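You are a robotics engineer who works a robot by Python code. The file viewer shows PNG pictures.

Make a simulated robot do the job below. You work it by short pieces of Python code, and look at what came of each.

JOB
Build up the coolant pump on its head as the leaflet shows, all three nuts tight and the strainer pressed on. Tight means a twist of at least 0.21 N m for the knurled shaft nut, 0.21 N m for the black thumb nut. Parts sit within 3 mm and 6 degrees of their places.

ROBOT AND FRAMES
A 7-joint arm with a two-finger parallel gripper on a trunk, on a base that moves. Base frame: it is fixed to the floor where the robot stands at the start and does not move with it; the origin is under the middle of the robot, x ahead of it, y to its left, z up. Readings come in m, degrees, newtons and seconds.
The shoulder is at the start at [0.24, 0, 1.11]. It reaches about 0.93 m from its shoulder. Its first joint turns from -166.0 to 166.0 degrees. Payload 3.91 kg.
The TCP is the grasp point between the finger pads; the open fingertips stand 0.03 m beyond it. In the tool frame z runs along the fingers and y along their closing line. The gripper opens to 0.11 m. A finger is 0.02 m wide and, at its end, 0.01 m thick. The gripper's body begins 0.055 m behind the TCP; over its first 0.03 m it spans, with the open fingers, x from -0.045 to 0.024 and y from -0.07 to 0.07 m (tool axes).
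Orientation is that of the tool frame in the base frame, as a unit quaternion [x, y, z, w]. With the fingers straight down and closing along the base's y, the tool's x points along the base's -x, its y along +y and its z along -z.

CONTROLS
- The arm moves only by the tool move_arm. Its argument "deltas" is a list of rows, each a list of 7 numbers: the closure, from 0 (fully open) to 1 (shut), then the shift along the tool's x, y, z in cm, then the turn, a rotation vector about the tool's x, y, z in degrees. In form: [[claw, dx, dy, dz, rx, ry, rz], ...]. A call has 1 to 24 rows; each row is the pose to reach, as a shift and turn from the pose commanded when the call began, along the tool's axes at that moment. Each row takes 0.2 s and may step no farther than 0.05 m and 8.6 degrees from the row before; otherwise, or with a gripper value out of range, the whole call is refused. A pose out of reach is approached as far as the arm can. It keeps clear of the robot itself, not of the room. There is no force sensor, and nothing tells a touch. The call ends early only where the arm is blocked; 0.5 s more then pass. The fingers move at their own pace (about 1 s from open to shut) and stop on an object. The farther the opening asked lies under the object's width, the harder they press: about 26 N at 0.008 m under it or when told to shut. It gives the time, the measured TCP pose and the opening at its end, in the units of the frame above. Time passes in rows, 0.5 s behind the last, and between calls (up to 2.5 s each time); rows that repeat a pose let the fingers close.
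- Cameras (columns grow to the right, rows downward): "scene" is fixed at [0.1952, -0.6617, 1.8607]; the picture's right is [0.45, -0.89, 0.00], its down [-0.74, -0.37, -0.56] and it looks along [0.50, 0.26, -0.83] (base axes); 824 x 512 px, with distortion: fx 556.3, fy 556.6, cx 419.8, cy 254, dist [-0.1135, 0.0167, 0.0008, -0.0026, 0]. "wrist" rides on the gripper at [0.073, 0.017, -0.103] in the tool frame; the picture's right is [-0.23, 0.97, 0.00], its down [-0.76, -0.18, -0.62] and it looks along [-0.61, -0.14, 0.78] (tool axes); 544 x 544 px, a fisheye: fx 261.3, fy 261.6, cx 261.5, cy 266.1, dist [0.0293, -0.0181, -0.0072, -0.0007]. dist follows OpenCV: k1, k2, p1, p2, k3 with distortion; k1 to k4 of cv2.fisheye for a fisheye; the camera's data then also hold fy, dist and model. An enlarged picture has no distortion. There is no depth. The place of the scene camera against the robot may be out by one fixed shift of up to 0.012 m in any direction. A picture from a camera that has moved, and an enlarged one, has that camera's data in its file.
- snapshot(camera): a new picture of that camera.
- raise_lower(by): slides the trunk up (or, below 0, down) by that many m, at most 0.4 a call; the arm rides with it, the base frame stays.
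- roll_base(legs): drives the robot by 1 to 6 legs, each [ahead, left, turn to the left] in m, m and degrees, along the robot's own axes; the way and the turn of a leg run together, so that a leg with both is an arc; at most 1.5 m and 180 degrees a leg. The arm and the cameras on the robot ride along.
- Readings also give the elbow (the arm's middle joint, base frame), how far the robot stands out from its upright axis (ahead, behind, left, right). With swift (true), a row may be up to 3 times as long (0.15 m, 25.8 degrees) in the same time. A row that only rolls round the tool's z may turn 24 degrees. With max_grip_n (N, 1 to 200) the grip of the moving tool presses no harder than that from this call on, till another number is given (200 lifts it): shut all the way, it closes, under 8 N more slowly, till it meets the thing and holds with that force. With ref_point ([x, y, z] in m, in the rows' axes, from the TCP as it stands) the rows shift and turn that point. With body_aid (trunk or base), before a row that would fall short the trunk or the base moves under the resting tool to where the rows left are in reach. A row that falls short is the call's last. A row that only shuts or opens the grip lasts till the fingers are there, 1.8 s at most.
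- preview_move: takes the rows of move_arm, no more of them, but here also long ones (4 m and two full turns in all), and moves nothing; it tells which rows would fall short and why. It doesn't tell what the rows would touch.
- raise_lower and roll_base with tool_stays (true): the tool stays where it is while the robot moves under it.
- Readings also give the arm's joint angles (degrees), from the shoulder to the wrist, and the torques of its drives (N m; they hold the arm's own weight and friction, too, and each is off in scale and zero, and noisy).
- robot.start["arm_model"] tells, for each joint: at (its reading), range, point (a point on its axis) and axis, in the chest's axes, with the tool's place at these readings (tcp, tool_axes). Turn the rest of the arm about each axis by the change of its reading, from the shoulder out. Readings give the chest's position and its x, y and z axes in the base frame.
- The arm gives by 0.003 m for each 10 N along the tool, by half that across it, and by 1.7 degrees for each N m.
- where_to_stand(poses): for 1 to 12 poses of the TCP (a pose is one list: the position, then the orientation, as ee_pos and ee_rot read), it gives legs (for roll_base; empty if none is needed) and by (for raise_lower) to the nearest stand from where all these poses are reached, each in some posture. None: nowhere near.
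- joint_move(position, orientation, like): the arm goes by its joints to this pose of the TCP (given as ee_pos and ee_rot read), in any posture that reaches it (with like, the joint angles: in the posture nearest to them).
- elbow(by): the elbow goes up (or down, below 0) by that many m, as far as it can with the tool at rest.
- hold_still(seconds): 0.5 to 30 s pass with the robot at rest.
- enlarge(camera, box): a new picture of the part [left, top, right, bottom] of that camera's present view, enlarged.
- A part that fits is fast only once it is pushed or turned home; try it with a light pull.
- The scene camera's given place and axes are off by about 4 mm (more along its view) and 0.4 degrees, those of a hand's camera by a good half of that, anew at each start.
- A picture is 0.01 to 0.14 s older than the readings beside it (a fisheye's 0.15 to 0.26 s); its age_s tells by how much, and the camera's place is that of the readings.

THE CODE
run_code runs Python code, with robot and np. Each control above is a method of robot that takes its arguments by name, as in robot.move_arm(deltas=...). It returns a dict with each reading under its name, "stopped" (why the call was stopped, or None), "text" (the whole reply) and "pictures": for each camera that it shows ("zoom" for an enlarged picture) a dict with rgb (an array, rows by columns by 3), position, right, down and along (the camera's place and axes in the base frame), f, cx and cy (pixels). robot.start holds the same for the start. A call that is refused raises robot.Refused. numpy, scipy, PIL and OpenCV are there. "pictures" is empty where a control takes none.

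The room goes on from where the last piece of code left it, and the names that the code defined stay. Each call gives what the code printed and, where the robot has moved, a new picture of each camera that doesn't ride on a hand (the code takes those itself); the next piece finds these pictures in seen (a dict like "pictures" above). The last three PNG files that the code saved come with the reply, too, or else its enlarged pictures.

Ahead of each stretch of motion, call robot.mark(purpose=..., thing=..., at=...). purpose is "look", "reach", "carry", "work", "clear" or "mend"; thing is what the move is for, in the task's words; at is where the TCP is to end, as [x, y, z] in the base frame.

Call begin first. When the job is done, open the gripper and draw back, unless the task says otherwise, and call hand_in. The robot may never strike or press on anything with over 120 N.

Request:
begin()

```text
The code runs in /workdir/runs/start0.
clock: 0.0
ee_pos: [0.5325, -0.101, 1.2443]
ee_rot: [-0.001, 1.0, 0.0, 0.0]
opening: 0.11
joint angles: [-45.8, 113.3, 47.1, 112.6, 48.0, 115.2, 94.2]
joint torques: [0.26, 7.65, -4.18, -4.2, -0.04, 0.03, 0.02]
elbow: [0.4813, 0.2116, 1.2757]
trunk travel left (down, up): [-0.625, 0.057]
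robot x, y, heading: [-0.0013, -0.0013, -0.2]
stands out: [0.579, 0.34, 0.34, 0.34]
chest position: [0.1402, 0.0007, 1.1095]
chest axes: [[1.0, 0.0, 0.0], [0.0, 1.0, 0.0], [0.0, 0.0, 1.0]]
at 0 s; pictures: scene
```

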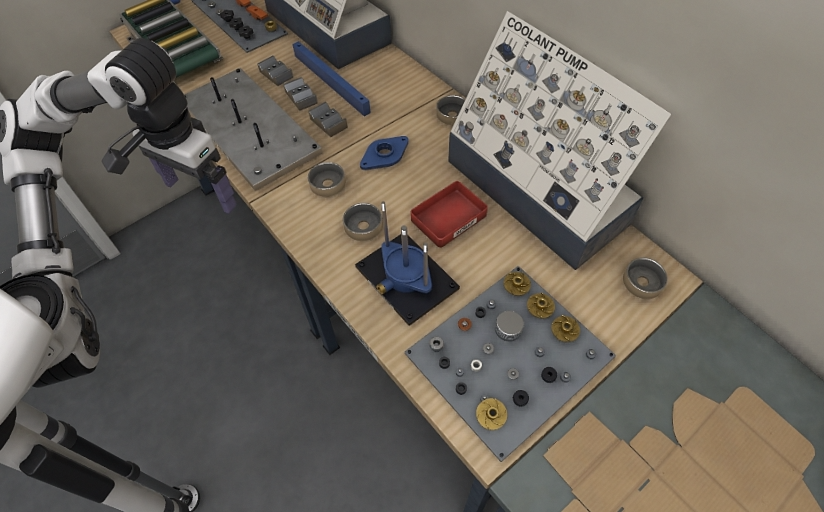

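```python
from PIL import Image
import cv2
print(robot.start.keys())
for k,v in robot.start.items():
    if k!='pictures': print(k,v)
def save(p,name):
    Image.fromarray(p['rgb']).save(name)
r=robot.enlarge(camera='scene',box=[440,0,690,250]); save(r['pictures']['zoom'],'leaf.png'); print(r['text']); print({k:(v if k!='rgb' else v.shape) for k,v in r['pictures']['zoom'].items()})
r=robot.enlarge(camera='scene',box=[395,255,625,470]); save(r['pictures']['zoom'],'tray.png')
r=robot.enlarge(camera='scene',box=[295,120,505,330]); save(r['pictures']['zoom'],'head.png')
```

```text
dict_keys(['stopped', 'text', 'clock', 'ee_pos', 'ee_rot', 'opening', 'joint angles', 'joint torques', 'elbow', 'trunk travel left (down, up)', 'robot x, y, heading', 'stands out', 'chest position', 'chest axes', 'pictures', 'arm_model'])
stopped None
text clock: 0.0
ee_pos: [0.5325, -0.101, 1.2443]
ee_rot: [-0.001, 1.0, 0.0, 0.0]
opening: 0.11
joint angles: [-45.8, 113.3, 47.1, 112.6, 48.0, 115.2, 94.2]
joint torques: [0.26, 7.65, -4.18, -4.2, -0.04, 0.03, 0.02]
elbow: [0.4813, 0.2116, 1.2757]
trunk travel left (down, up): [-0.625, 0.057]
robot x, y, heading: [-0.0013, -0.0013, -0.2]
stands out: [0.579, 0.34, 0.34, 0.34]
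chest position: [0.1402, 0.0007, 1.1095]
chest axes: [[1.0, 0.0, 0.0], [0.0, 1.0, 0.0], [0.0, 0.0, 1.0]]
clock 0.0
ee_pos [0.5325, -0.101, 1.2443]
ee_rot [-0.001, 1.0, 0.0, 0.0]
opening 0.11
joint angles [-45.8, 113.3, 47.1, 112.6, 48.0, 115.2, 94.2]
joint torques [0.26, 7.65, -4.18, -4.2, -0.04, 0.03, 0.02]
elbow [0.4813, 0.2116, 1.2757]
trunk travel left (down, up) [-0.625, 0.057]
robot x, y, heading [-0.0013, -0.0013, -0.2]
stands out [0.579, 0.34, 0.34, 0.34]
chest position [0.1402, 0.0007, 1.1095]
chest axes [[1.0, 0.0, 0.0], [0.0, 1.0, 0.0], [0.0, 0.0, 1.0]]
arm_model {'at': [-45.77, 113.33, 47.09, 112.56, 48.0, 115.16, 94.16], 'range': [[-164.0, 164.0], [-66.0, 124.0], [-147.0, 147.0], [2.0, 147.0], [-164.0, 164.0], [-115.0, 115.0], [-172.0, 172.0]], 'point': [[0.1, 0.0, 0.1], [0.1, 0.0, 0.0], [0.1692, 0.0711, 0.0428], [0.3424, 0.212, 0.1646], [0.3754, 0.12, 0.235], [0.3914, -0.101, 0.3392], [0.3914, -0.101, 0.2692]], 'axis': [[0.0, 0.0, -1.0], [0.7166, -0.6975, 0.0], [0.6405, 0.658, 0.3961], [0.6902, -0.2671, -0.6725], [0.0653, -0.9026, 0.4255], [0.9974, 0.0722, 0.0001], [0.0001, -0.0003, -1.0]], 'slides': [False, False, False, False, False, False, False], 'tcp': [0.3914, -0.1011, 0.1342], 'tool_axes': [[-1.0, 0.0004, -0.0001], [0.0004, 1.0, -0.0003], [0.0001, -0.0003, -1.0]]}
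1.93 times; it has an f, cx and cy of its own
{'position': array([ 0.1952, -0.6617,  1.8607]), 'right': array([ 0.4528, -0.8916,  0.    ]), 'down': array([-0.7362, -0.3739, -0.5642]), 'along': array([ 0.503 ,  0.2555, -0.8257]), 'f': 1072.2, 'cx': 115.8, 'cy': 518.7, 'age_s': 0.045, 'rgb': (511, 824, 3)}
at 0 s; pictures: leaf.png, tray.png, head.png
```

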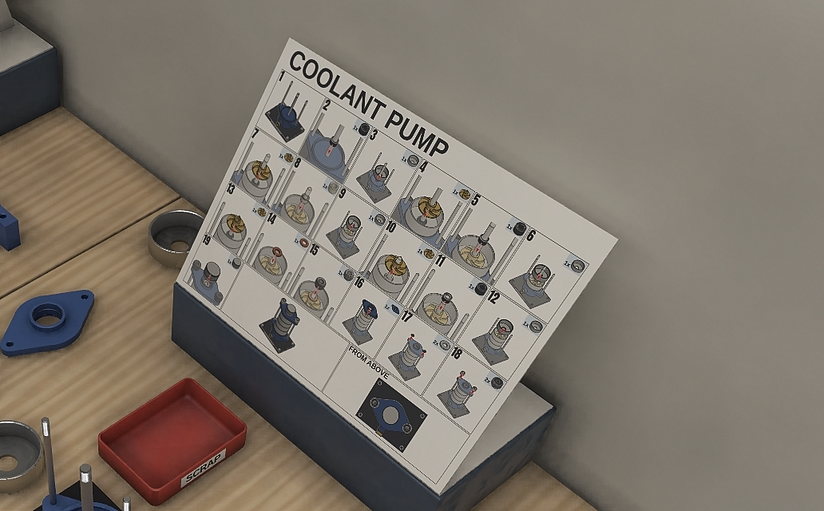

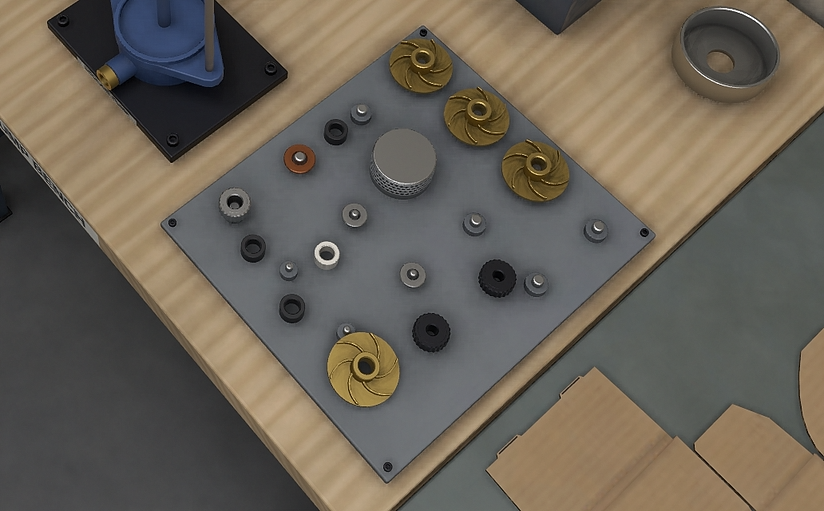

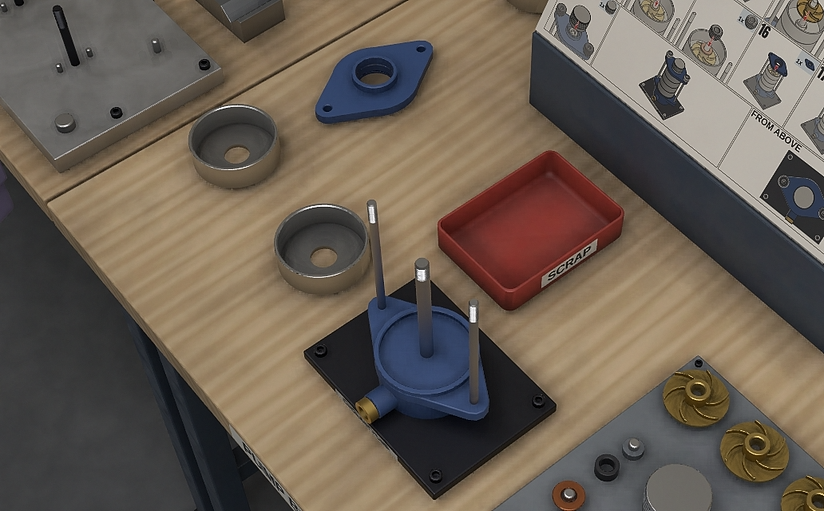

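```python
S=robot.start['pictures']['scene']
print({k:(v if k!='rgb' else v.shape) for k,v in S.items()})
def ray(p,u,v):
    m=p.get('model'); 
    u=np.asarray(u,float);v=np.asarray(v,float)
    x=(u-p['cx'])/p['f']; y=(v-p['cy'])/p.get('fy',p['f'])
    if p.get('dist') is not None:
        K=np.array([[p['f'],0,p['cx']],[0,p.get('fy',p['f']),p['cy']],[0,0,1.]])
        pts=np.stack([u,v],-1).reshape(-1,1,2)
        if 'fish' in str(m):
            q=cv2.fisheye.undistortPoints(pts,K,np.array(p['dist'],float))
        else:
            q=cv2.undistortPoints(pts,K,np.array(p['dist'],float))
        q=q.reshape(u.shape+(2,)); x=q[...,0]; y=q[...,1]
    d=x[...,None]*np.array(p['right'])+y[...,None]*np.array(p['down'])+np.array(p['along'])
    return d/np.linalg.norm(d,axis=-1,keepdims=True)
def proj(p,P):
    P=np.asarray(P,float); sh=P.shape[:-1]
    Q=(P.reshape(-1,3)-np.array(p['position']))@np.array([p['right'],p['down'],p['along']]).T
    x=Q[:,0]/Q[:,2]; y=Q[:,1]/Q[:,2]
    if p.get('dist') is not None:
        D=np.array(p['dist'],float)
        if 'fish' in str(p.get('model')):
            rr=np.hypot(Q[:,0],Q[:,1])+1e-12; th=np.arctan2(rr,Q[:,2]); td=th*(1+D[0]*th**2+D[1]*th**4+D[2]*th**6+D[3]*th**8)
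            x=Q[:,0]/rr*td; y=Q[:,1]/rr*td
        else:
            r2=x*x+y*y; k=1+D[0]*r2+D[1]*r2**2+D[4]*r2**3
            x,y=x*k+2*D[2]*x*y+D[3]*(r2+2*x*x), y*k+D[2]*(r2+2*y*y)+2*D[3]*x*y
    return np.stack([x*p['f']+p['cx'],y*p.get('fy',p['f'])+p['cy']],-1).reshape(sh+(2,))
def atz(p,u,v,z):
    d=ray(p,u,v); o=np.array(p['position']); return o+d*((z-o[2])/d[...,2])[...,None]
def zoom(cam,box,name=None):
    r=robot.enlarge(camera=cam,box=[int(b) for b in box]); p=r['pictures']['zoom']
    if name: save(p,name)
    return p
Z=[]
for i,b in enumerate([[460,20,597,105],[540,70,677,155],[440,85,577,170]]):
    Z.append(zoom('scene',b,f'l{i}.png'))
```

```text
{'position': array([ 0.1952, -0.6617,  1.8607]), 'right': array([ 0.4528, -0.8916,  0.    ]), 'down': array([-0.7362, -0.3739, -0.5642]), 'along': array([ 0.503 ,  0.2555, -0.8257]), 'f': 556.3, 'cx': 419.8, 'cy': 254.0, 'fy': 556.6, 'dist': array([-0.1135,  0.0167,  0.0008, -0.0026,  0.    ]), 'model': 'radial', 'age_s': 0.045, 'rgb': (512, 824, 3)}
at 0 s; pictures: l0.png, l1.png, l2.png
```

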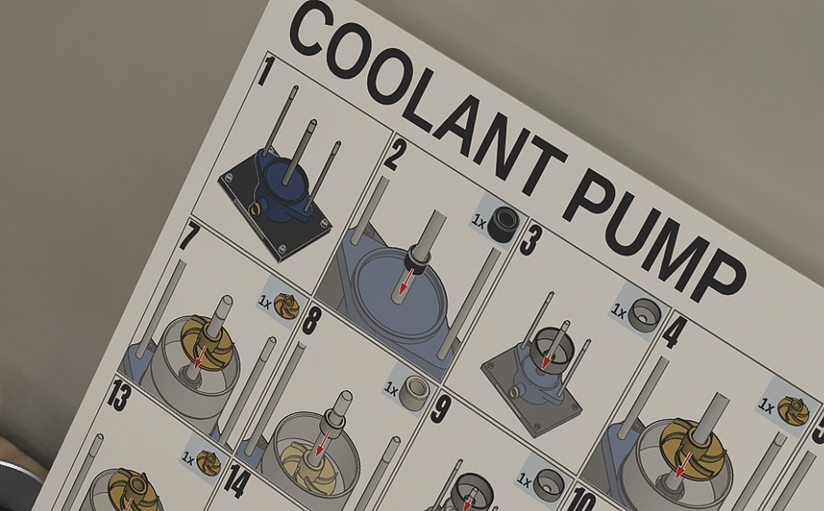

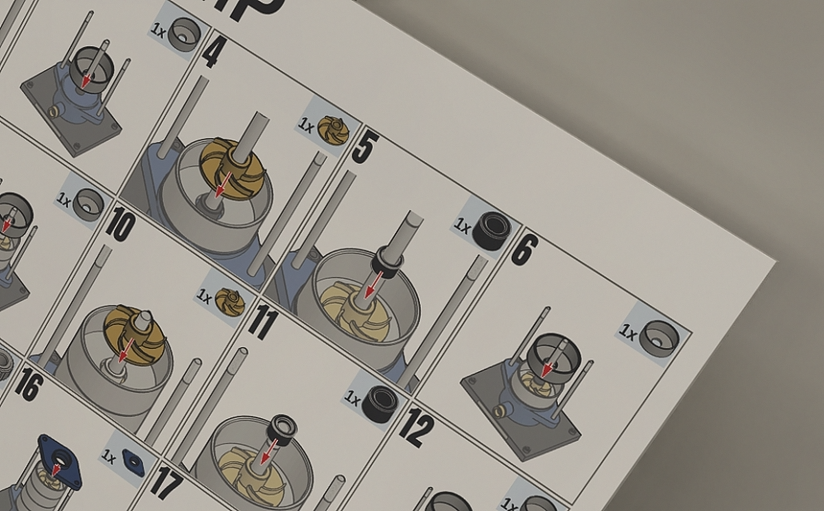

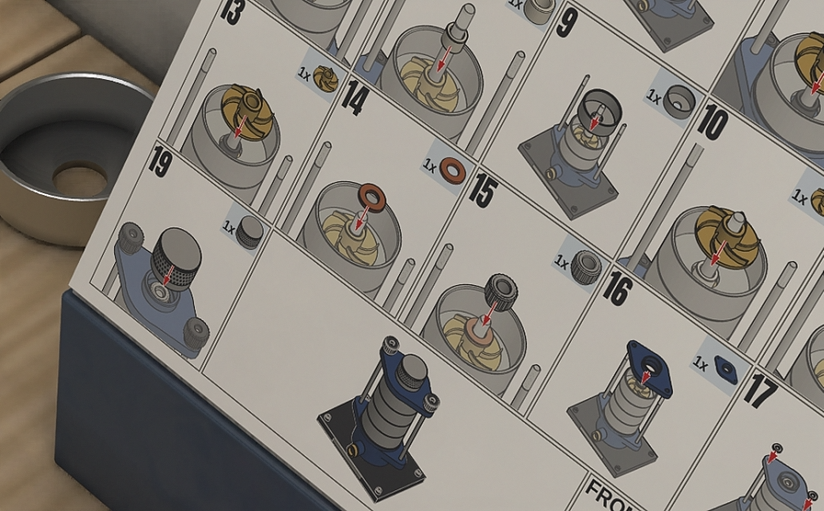

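```python
for b in [[520,110,657,195],[510,165,647,250],[480,50,617,135],[490,120,627,205],[450,0,587,85]]:
    Z.append(zoom('scene',b))
cn=np.array([[290,38],[618,239],[440,493],[176,283]],float)
xy=(cn-[115.8,518.7])/1072.2
W,H=2100,1500
Hm=cv2.getPerspectiveTransform(np.float32([[0,0],[W,0],[W,H],[0,H]]),np.float32(xy))
mos=np.zeros((H,W,3),np.uint8); best=np.zeros((H,W))
for p in Z:
    K=np.array([[p['f'],0,p['cx']],[0,p['f'],p['cy']],[0,0,1]])
    M=K@Hm
    w=cv2.warpPerspective(p['rgb'],M,(W,H),flags=cv2.INTER_CUBIC|cv2.WARP_INVERSE_MAP)
    hh,ww=p['rgb'].shape[:2]
    yy,xx=np.mgrid[0:hh,0:ww]; wt=np.minimum(np.minimum(xx,ww-1-xx),np.minimum(yy,hh-1-yy)).astype(np.float32)
    wm=cv2.warpPerspective(wt,M,(W,H),flags=cv2.INTER_LINEAR|cv2.WARP_INVERSE_MAP)
    m=wm>best; mos[m]=w[m]; best[m]=wm[m]
Image.fromarray(mos[150:830,:1080]).save('m1.png');Image.fromarray(mos[150:830,1020:]).save('m2.png');Image.fromarray(mos[780:,:]).save('m3.png')
```

```text
at 0 s; pictures: m1.png, m2.png
```

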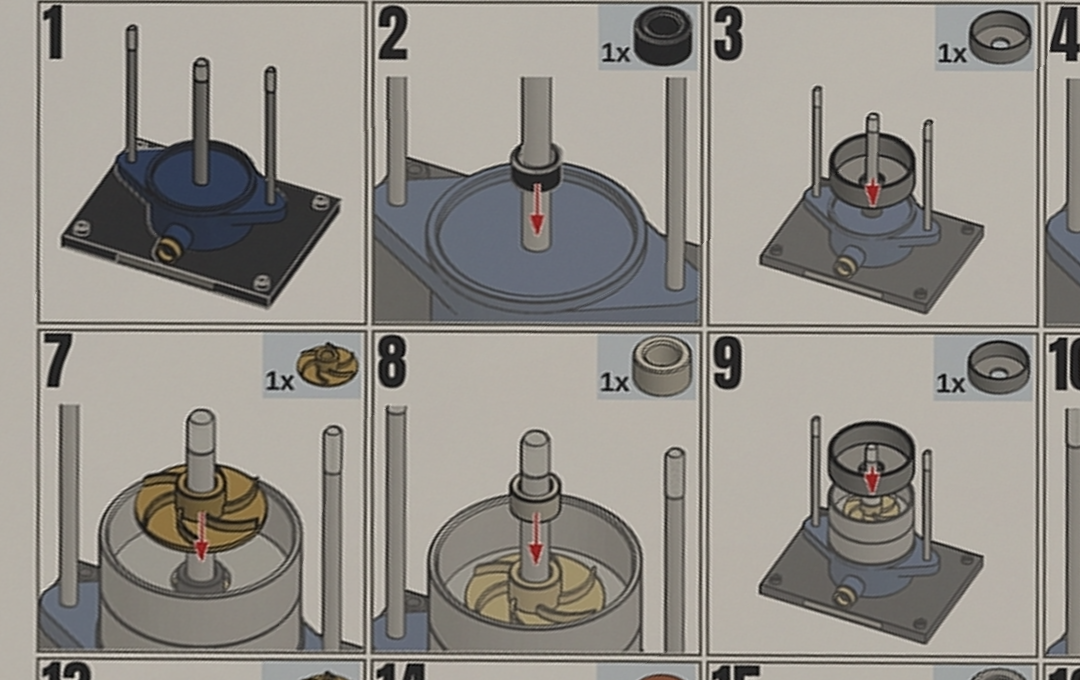

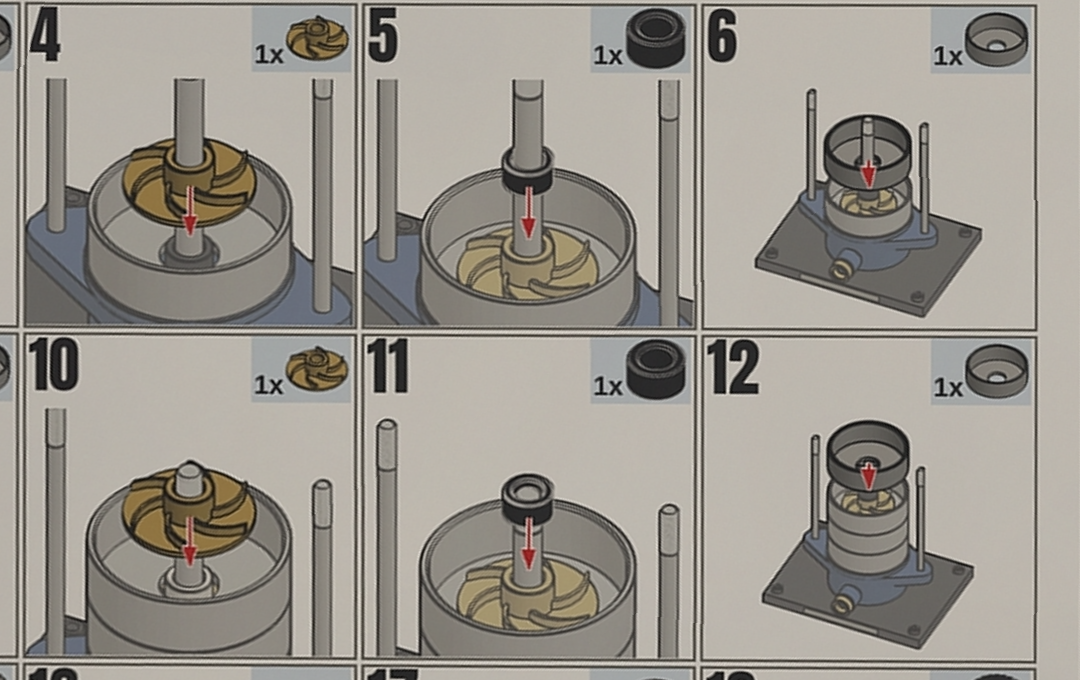

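```python
Image.fromarray(mos[790:,:1080]).save('m3.png');Image.fromarray(mos[790:,1020:]).save('m4.png')
```

```text
at 0 s; pictures: m3.png, m4.png
```

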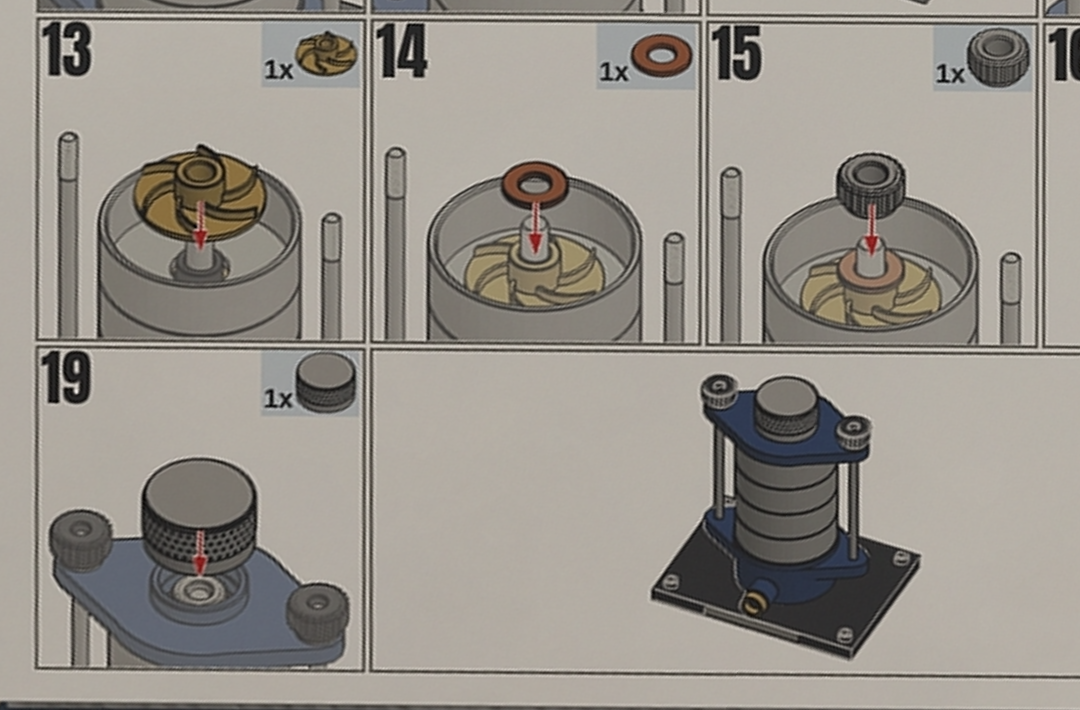

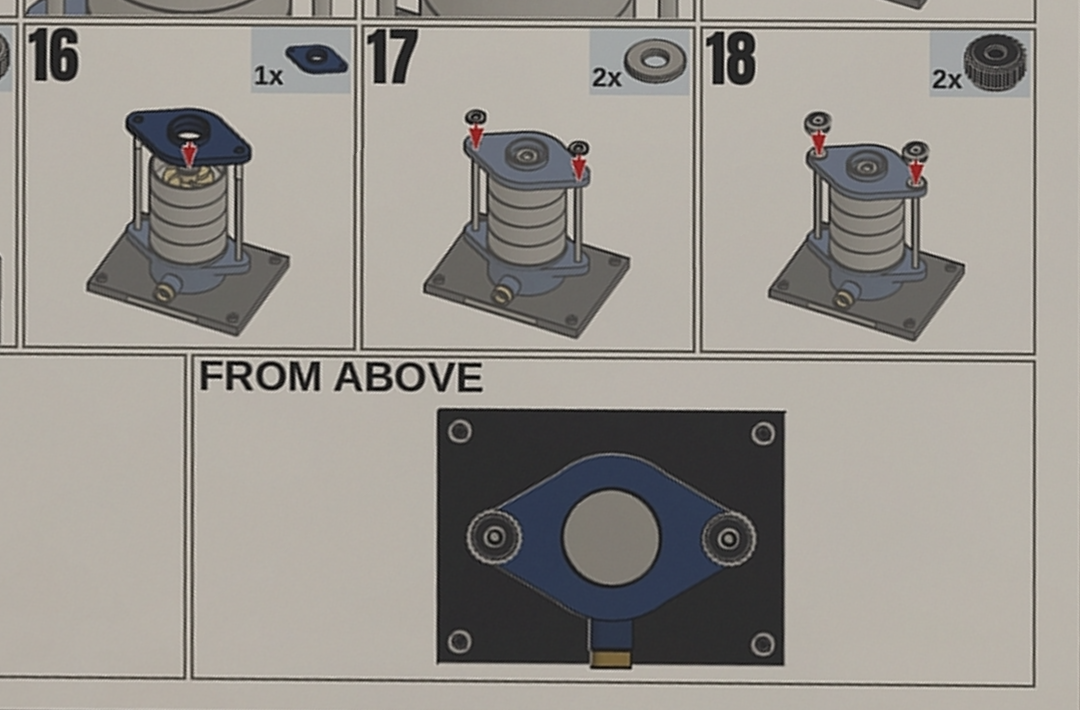

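```python
T1=zoom('scene',[480,262,617,347],'t1.png');T2=zoom('scene',[415,300,552,385],'t2.png');T3=zoom('scene',[440,355,577,440],'t3.png')
```

```text
at 0 s; pictures: t1.png, t2.png, t3.png
```

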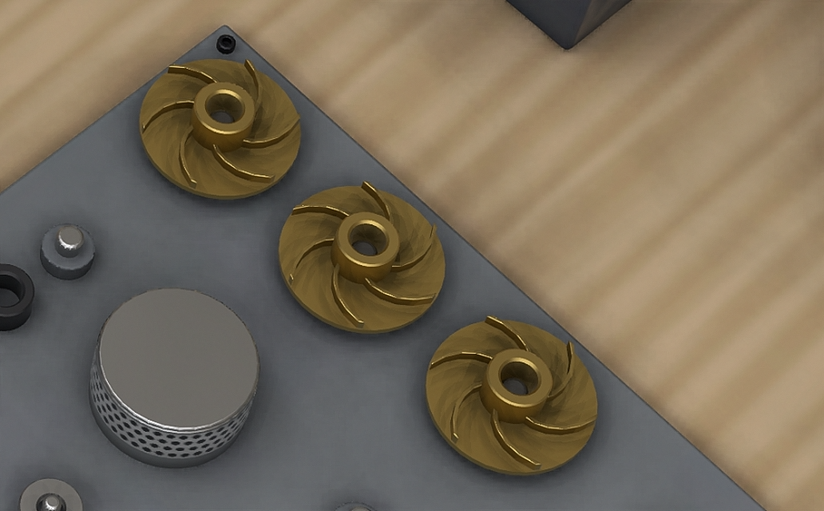

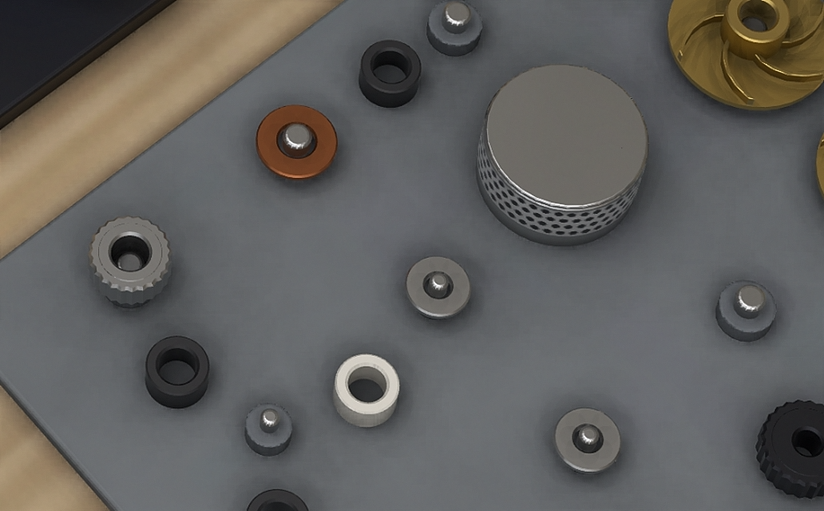

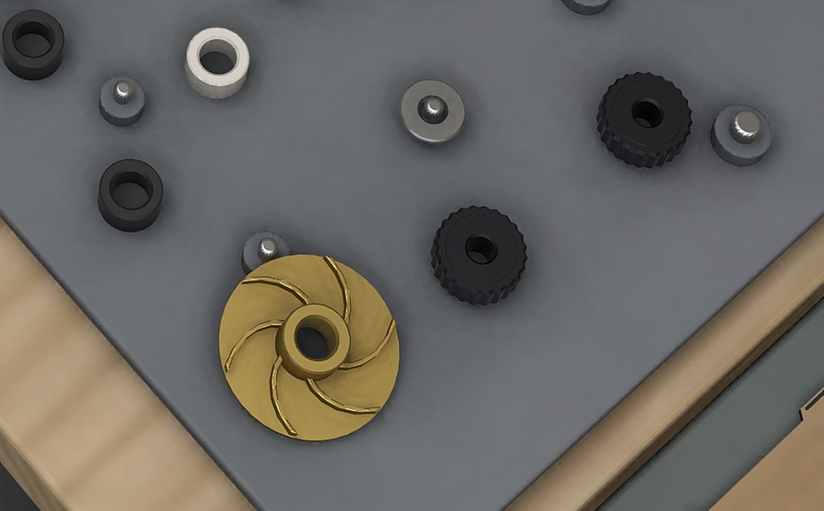

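```python
H1=zoom('scene',[330,195,510,325],'t1.png');H2=zoom('scene',[295,125,432,210],'t2.png');H3=zoom('scene',[575,235,712,320],'t3.png')
```

```text
at 0 s; pictures: t1.png, t2.png, t3.png
```

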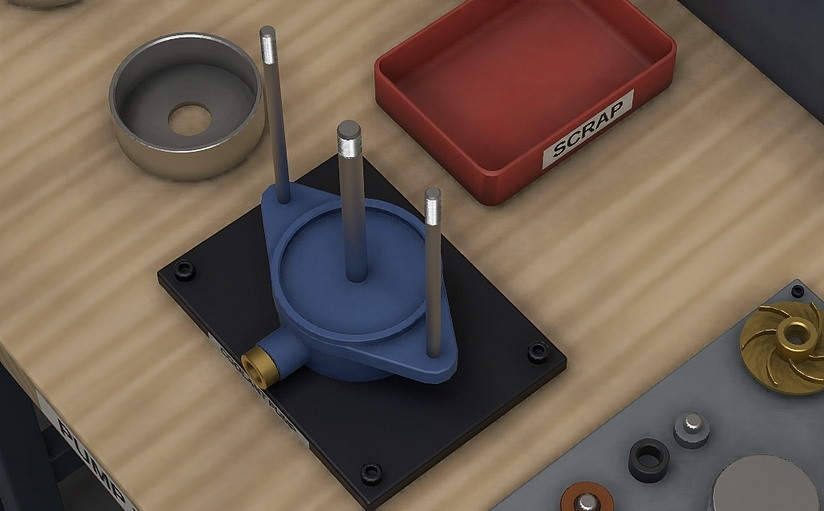

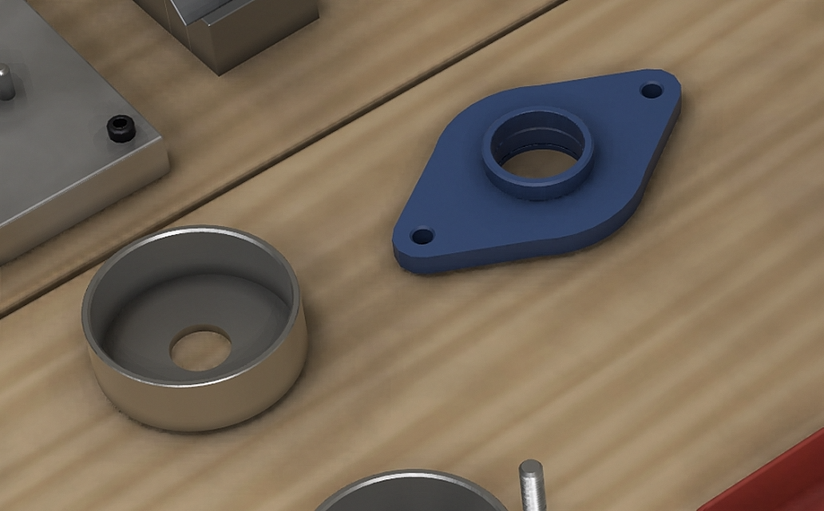

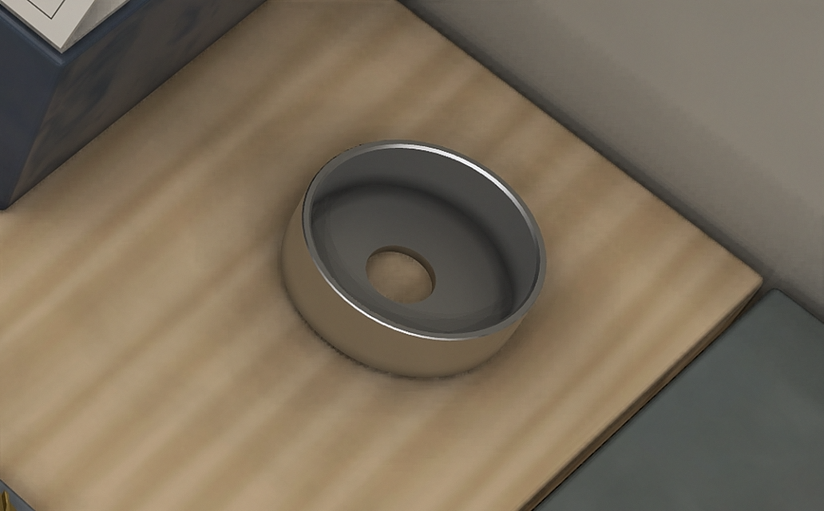

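```python
r=robot.snapshot(camera='wrist'); W0=r['pictures']['wrist']; print({k:(v if k!='rgb' else v.shape) for k,v in W0.items()})
Image.fromarray(W0['rgb']).resize((1088,1088),Image.BICUBIC).save('w.png')
H4=zoom('scene',[400,70,537,155],'t2.png')
H5=zoom('scene',[80,30,280,230],'t3.png')
```

```text
{'position': array([ 0.4586, -0.0837,  1.3467]), 'right': array([ 2.257e-01,  9.741e-01, -3.000e-04]), 'down': array([ 0.7617, -0.1763,  0.6235]), 'along': array([ 0.6074, -0.1411, -0.7818]), 'f': 261.3, 'cx': 261.5, 'cy': 266.1, 'fy': 261.6, 'dist': array([ 0.0293, -0.0181, -0.0072, -0.0007]), 'model': 'fisheye', 'age_s': 0.224, 'rgb': (544, 544, 3)}
at 0 s; pictures: w.png, t2.png, t3.png
```

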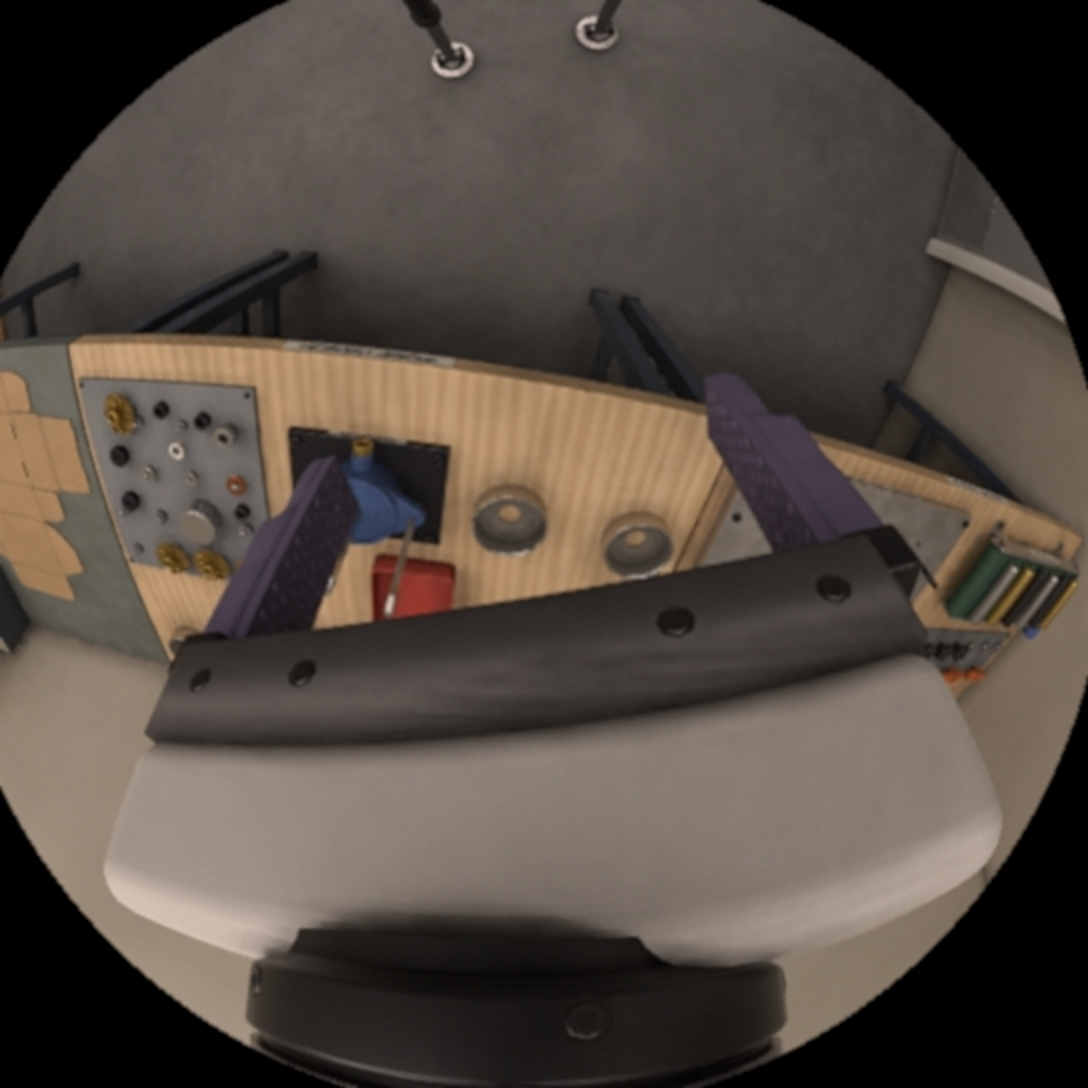

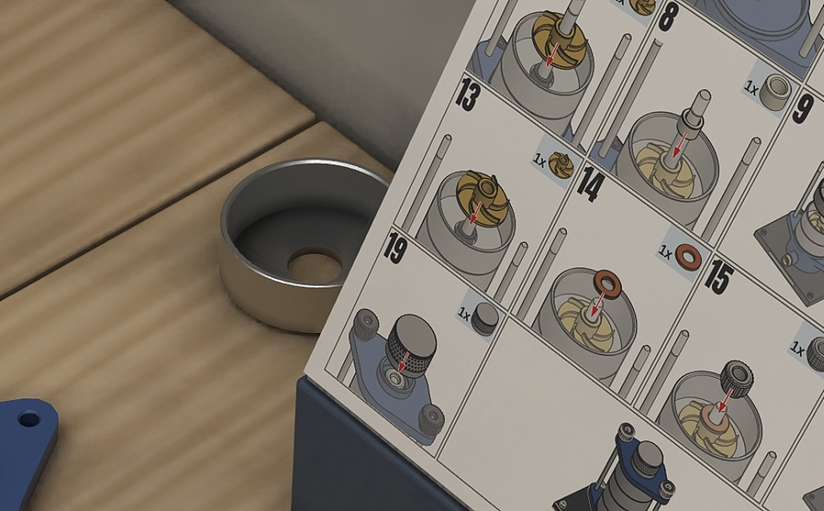

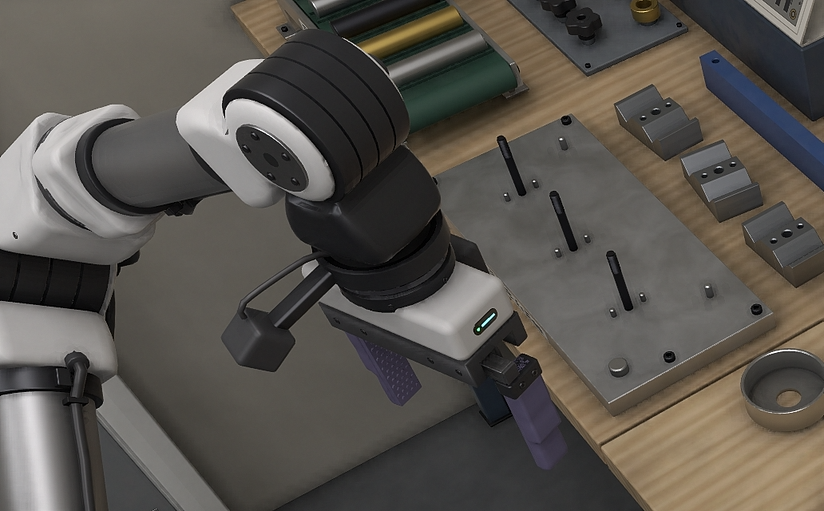

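```python
WA=zoom('wrist',[25,170,155,300],'t1.png');WB=zoom('wrist',[135,195,285,320],'t2.png');WC=zoom('wrist',[230,210,360,310],'t3.png')
for p in (WA,WB,WC): print({k:(v if k!='rgb' else v.shape) for k,v in p.items()})
```

```text
{'position': array([ 0.4586, -0.0837,  1.3467]), 'right': array([ 2.257e-01,  9.741e-01, -3.000e-04]), 'down': array([ 0.7617, -0.1763,  0.6235]), 'along': array([ 0.6074, -0.1411, -0.7818]), 'f': 587.3, 'cx': 797.2, 'cy': 380.4, 'age_s': 0.224, 'rgb': (544, 544, 3)}
{'position': array([ 0.4586, -0.0837,  1.3467]), 'right': array([ 2.257e-01,  9.741e-01, -3.000e-04]), 'down': array([ 0.7617, -0.1763,  0.6235]), 'along': array([ 0.6074, -0.1411, -0.7818]), 'f': 865.6, 'cx': 463.9, 'cy': 304.5, 'age_s': 0.224, 'rgb': (544, 544, 3)}
{'position': array([ 0.4586, -0.0837,  1.3467]), 'right': array([ 2.257e-01,  9.741e-01, -3.000e-04]), 'down': array([ 0.7617, -0.1763,  0.6235]), 'along': array([ 0.6074, -0.1411, -0.7818]), 'f': 1040.7, 'cx': 127.4, 'cy': 298.1, 'age_s': 0.224, 'rgb': (544, 544, 3)}
at 0 s; pictures: t1.png, t2.png, t3.png
```

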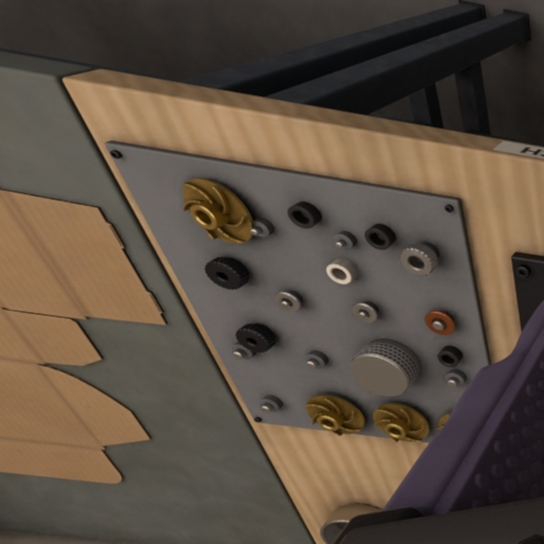

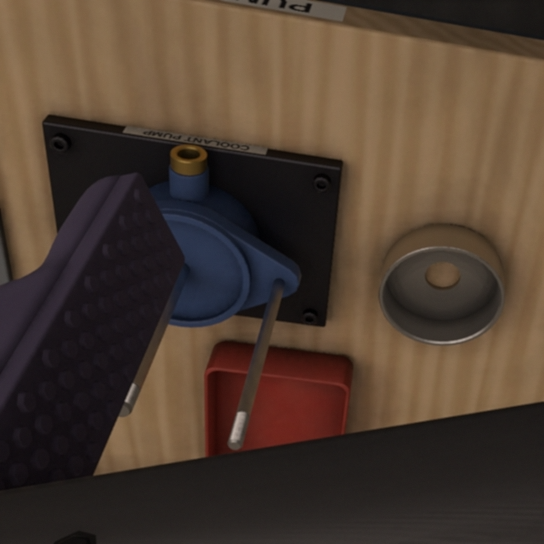

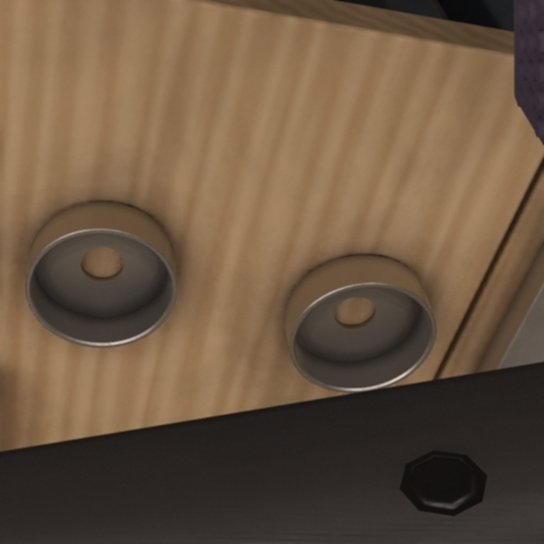

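```python
def tri(obs):
    A=np.zeros((3,3));b=np.zeros(3);L=[]
    for p,u,v in obs:
        d=ray(p,u,v);o=np.array(p['position']);M=np.eye(3)-np.outer(d,d);A+=M;b+=M@o;L.append((M,o))
    X=np.linalg.solve(A,b)
    return X,[np.linalg.norm(M@(X-o)) for M,o in L]
np.set_printoptions(precision=4,suppress=True,linewidth=160)
TT=zoom('scene',[395,255,625,470])
for n,o in dict(s1=[(H1,184,269),(WB,322,183)],s2=[(H1,371,473),(WB,59,144)],rod=[(H1,267,31),(WB,235,444)],shaft=[(H1,349,128),(WB,122,412)],bowl=[(H1,189,118),(WB,443,274)],bowl2=[(H2,201,348),(WC,355,312)],
  t1=[(TT,388,466),(WA,117,154)],t2=[(TT,172,222),(WA,449,209)],t3=[(TT,644,232),(WA,258,419)],white=[(T2,367,381),(WA,339,273)],cu=[(T2,297,135),(WA,438,325)],strain=[(T2,567,135),(WA,381,373)],imp=[(T3,315,335),(WA,202,217)],nut=[(T2,130,251),(WA,417,261)]).items():
    print(n,*tri(o))
```

```text
s1 [ 0.7323 -0.2448  0.8409] [np.float64(0.0035272740665186282), np.float64(0.0035272740665190285)]
s2 [ 0.663  -0.399   0.8469] [np.float64(0.0033178074571627034), np.float64(0.0033178074571628556)]
rod [ 0.7775 -0.2857  1.0251] [np.float64(0.001752373244010828), np.float64(0.0017523732440110154)]
shaft [ 0.752  -0.3447  1.0116] [np.float64(0.0013567677944956238), np.float64(0.0013567677944957615)]
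bowl [ 0.8362 -0.1866  0.8244] [np.float64(0.0032004894710217437), np.float64(0.0032004894710216903)]
bowl2 [ 0.9185 -0.0355  0.8154] [np.float64(0.001447301618711091), np.float64(0.001447301618711189)]
t1 [ 0.4879 -0.6763  0.8443] [np.float64(0.0037371406455752416), np.float64(0.003737140645575432)]
t2 [ 0.5937 -0.4341  0.8425] [np.float64(0.0035032007156554626), np.float64(0.0035032007156554235)]
t3 [ 0.7692 -0.7995  0.8419] [np.float64(0.0031499711665040654), np.float64(0.0031499711665039626)]
white [ 0.624  -0.5651  0.8524] [np.float64(0.004084989337254688), np.float64(0.004084989337254659)]
cu [ 0.6959 -0.5081  0.8532] [np.float64(0.0034957310076579127), np.float64(0.0034957310076579326)]
strain [ 0.7304 -0.5915  0.8652] [np.float64(0.004178263408451723), np.float64(0.004178263408451685)]
imp [ 0.5465 -0.6312  0.8639] [np.float64(0.0036676697671709636), np.float64(0.00366766976717092)]
nut [ 0.6262 -0.4775  0.8626] [np.float64(0.004119334130403079), np.float64(0.004119334130402844)]
at 0 s; pictures: 025_zoom.png
```

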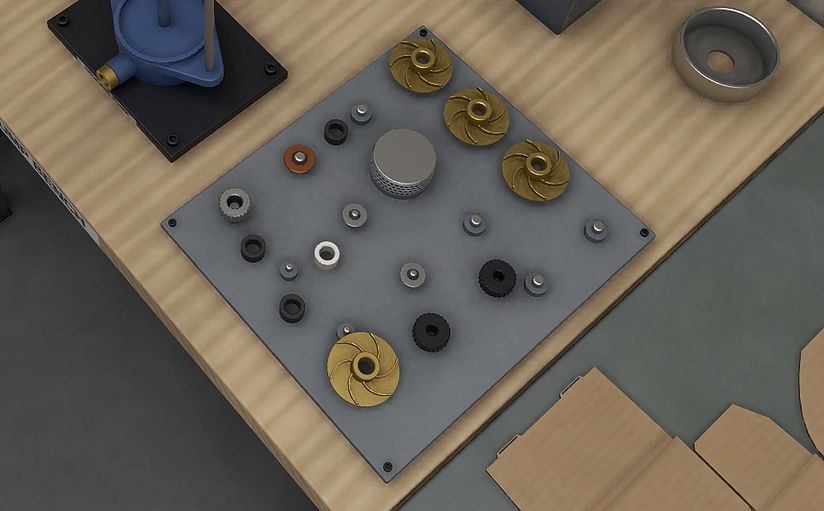

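```python
def ortho(p,z,x0,x1,y0,y1,s=1000,ang=0):
    # picture up = +x', left = +y' of a frame turned by ang
    xs=np.arange(x1,x0,-1/s); ys=np.arange(y1,y0,-1/s)
    X,Y=np.meshgrid(xs,ys,indexing='ij'); c,sn=np.cos(np.radians(ang)),np.sin(np.radians(ang))
    P=np.stack([c*X-sn*Y,sn*X+c*Y,np.full_like(X,z)],-1)
    uv=proj(p,P).astype(np.float32)
    return cv2.remap(p['rgb'],uv[...,0],uv[...,1],cv2.INTER_CUBIC)
im=ortho(S,0.83,0.3,1.4,-1.1,0.3,800).copy()
for x in np.arange(0.3,1.41,0.1):
    v=int((1.4-x)*800); cv2.line(im,(0,v),(2000,v),(255,255,0),1); cv2.putText(im,f'{x:.1f}',(0,v),0,0.5,(255,255,255))
for y in np.arange(-1.1,0.31,0.1):
    u=int((0.3-y)*800); cv2.line(im,(u,0),(u,2000),(255,255,0),1); cv2.putText(im,f'{y:.1f}',(u,15),0,0.5,(255,255,255))
Image.fromarray(im).save('o.png')
for n,(p,u,v,z) in dict(bowlC=(H3,401,274,0.83),bowlD=(H4,315,267,0.83),cover=(H2,538,145,0.85),ch1=(H2,423,235,0.84),ch2=(H2,651,90,0.84),bA=(H1,189,118,0.83),bB=(H2,201,348,0.83)).items(): print(n,atz(p,u,v,z))
for n,(u,v) in dict(TL=(290,38),TR=(618,239),BR=(440,493),BL=(176,283)).items(): pass
for u,v in [(449,166),(576,268),(637,221),(487,487),(702,283),(252,203),(454,90)]: print(u,v,atz(S,u,v,0.83))
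```

```text
bowlC [ 0.9829 -0.8176  0.83  ]
bowlD [ 1.2787 -0.2124  0.83  ]
cover [ 1.0595 -0.122   0.85  ]
ch1 [ 0.9996 -0.099   0.84  ]
ch2 [ 1.1198 -0.1445  0.84  ]
bA [ 0.8365 -0.188   0.83  ]
bB [ 0.9101 -0.0433  0.83  ]
449 166 [ 1.0965 -0.2867  0.83  ]
576 268 [ 0.9473 -0.6705  0.83  ]
637 221 [ 1.1436 -0.7626  0.83  ]
487 487 [ 0.4311 -0.6762  0.83  ]
702 283 [ 1.0398 -0.9422  0.83  ]
252 203 [0.7727 0.0866 0.83  ]
454 90 [ 1.3719 -0.1737  0.83  ]
at 0 s; pictures: o.png
```

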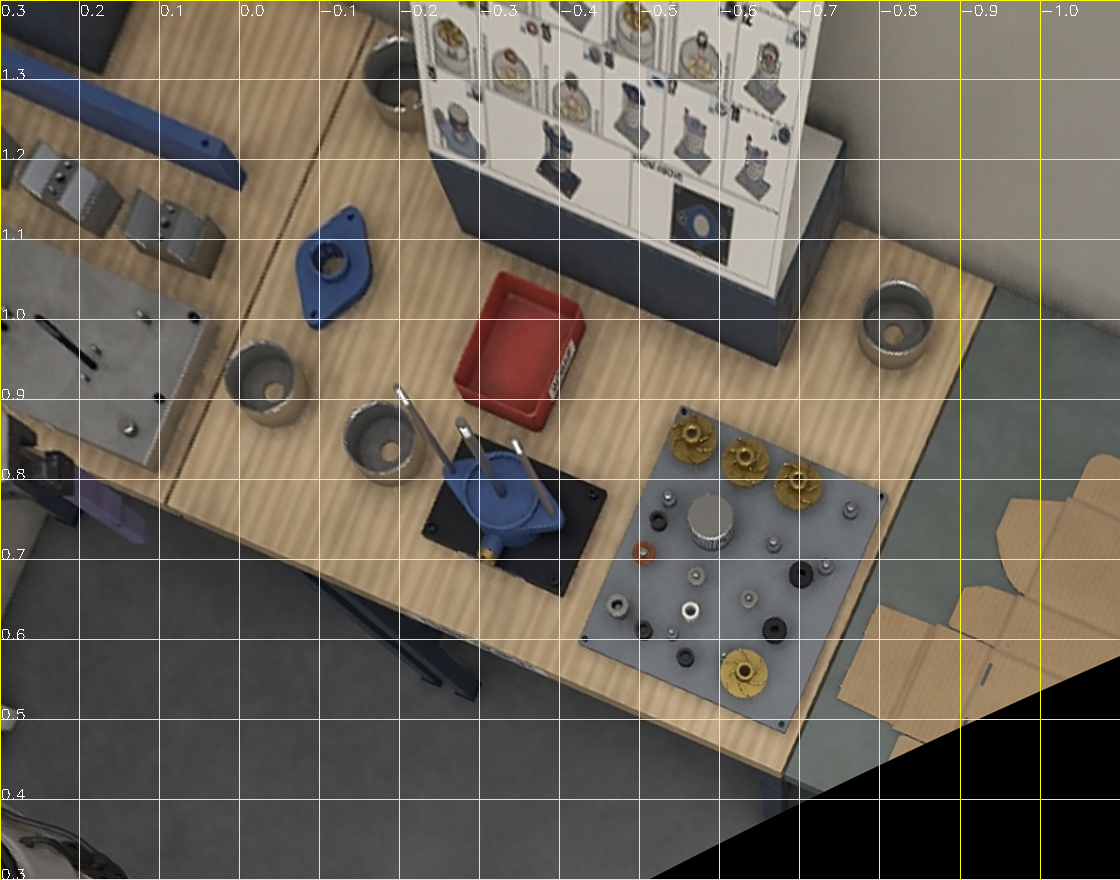

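```python
F1=zoom('scene',[0,250,420,512],'t1.png')
F2=zoom('wrist',[170,0,350,120],'t2.png')
print(atz(S,187,497,0.0),atz(W0,226,30,0),atz(W0,298,16,0))
print(atz(S,333,350,0),atz(S,315,337,0),atz(W0,155,130,0),atz(W0,140,128,0),atz(W0,298,147,0),atz(W0,315,150,0),atz(W0,37,135,0))
```

```text
[0.147 0.152 0.   ] [ 0.1184 -0.1727  0.    ] [0.1151 0.1672 0.    ]
[0.8087 0.004  0.    ] [ 0.8227  0.0909 -0.    ] [ 0.5047 -0.6602  0.    ] [ 0.463  -0.7373  0.    ] [0.7907 0.0299 0.    ] [0.8224 0.1144 0.    ] [ 0.1638 -1.4613  0.    ]
at 0 s; pictures: t1.png, t2.png
```

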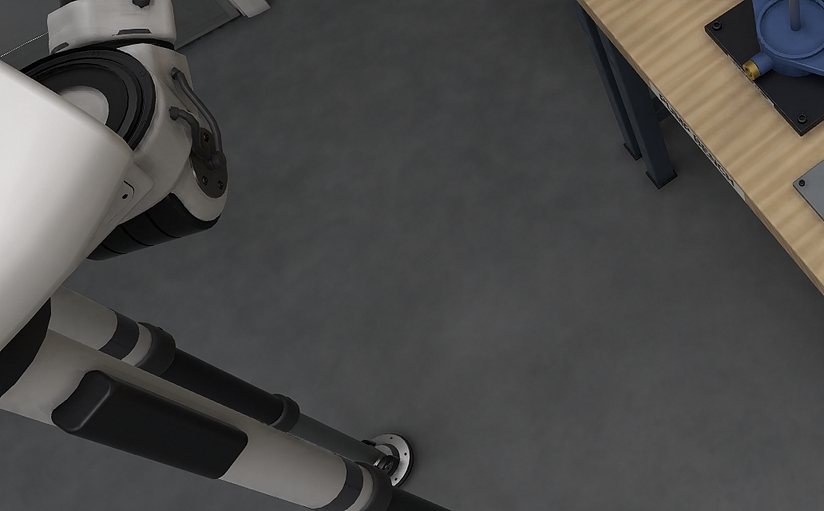

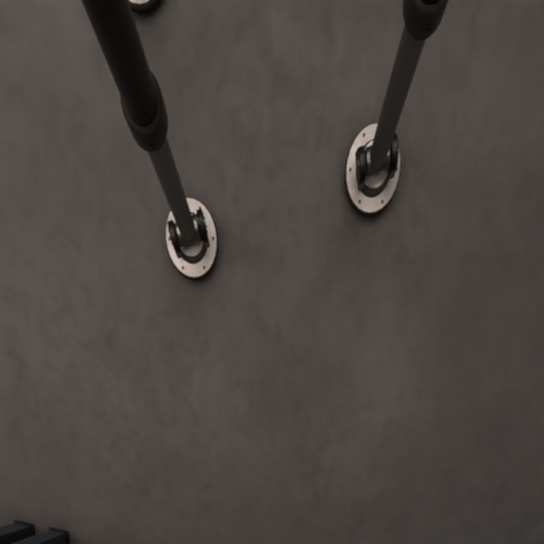

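```python
from scipy.spatial.transform import Rotation as Rot
from scipy.optimize import least_squares
def Rpsi(psi):
    c,s=np.cos(np.radians(psi)),np.sin(np.radians(psi))
    return np.array([[c,s,0],[s,-c,0],[0,0,-1.]])
def pose(p,psi): return [float(x) for x in p]+[float(x) for x in Rot.from_matrix(Rpsi(psi)).as_quat()]
pump=[pose([0.752,-0.345,1.07],66),pose([0.752,-0.345,0.96],66)]
tray=[pose([0.546,-0.631,0.88],66),pose([0.78,-0.69,0.88],66)]
bD=[pose([1.279,-0.212,0.87],66),pose([1.279,-0.212,0.95],66)]
bC=[pose([0.983,-0.818,0.87],66),pose([0.983,-0.818,0.95],66)]
for n,ps in dict(pump=pump,pt=pump+tray,D=bD,C=bC,pD=pump+bD,pC=pump+bC+tray,all=pump+tray+bD+bC).items():
    try: print(n,robot.where_to_stand(poses=ps)['text'])
    except Exception as e: print(n,e)
print([m for m in dir(robot) if not m.startswith('_')])
```

```text
pump legs: [[0.075, 0.0, 0.0]]
by: 0.0
pt legs: [[0.225, -0.225, 0.0]]
by: 0.0
D legs: [[0.45, -0.15, 0.0], [0.0, 0.0, -15.0]]
by: 0.0
C legs: [[0.3, -0.3, 0.0], [0.0, 0.0, -30.0]]
by: 0.0
pD legs: [[0.45, -0.15, 0.0], [0.0, 0.0, -15.0]]
by: -0.2
pC legs: [[0.3, -0.3, 0.0], [0.0, 0.0, -30.0]]
by: -0.2
all legs: None
by: None
['Refused', 'start']
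at 0 s; pictures: scene
```

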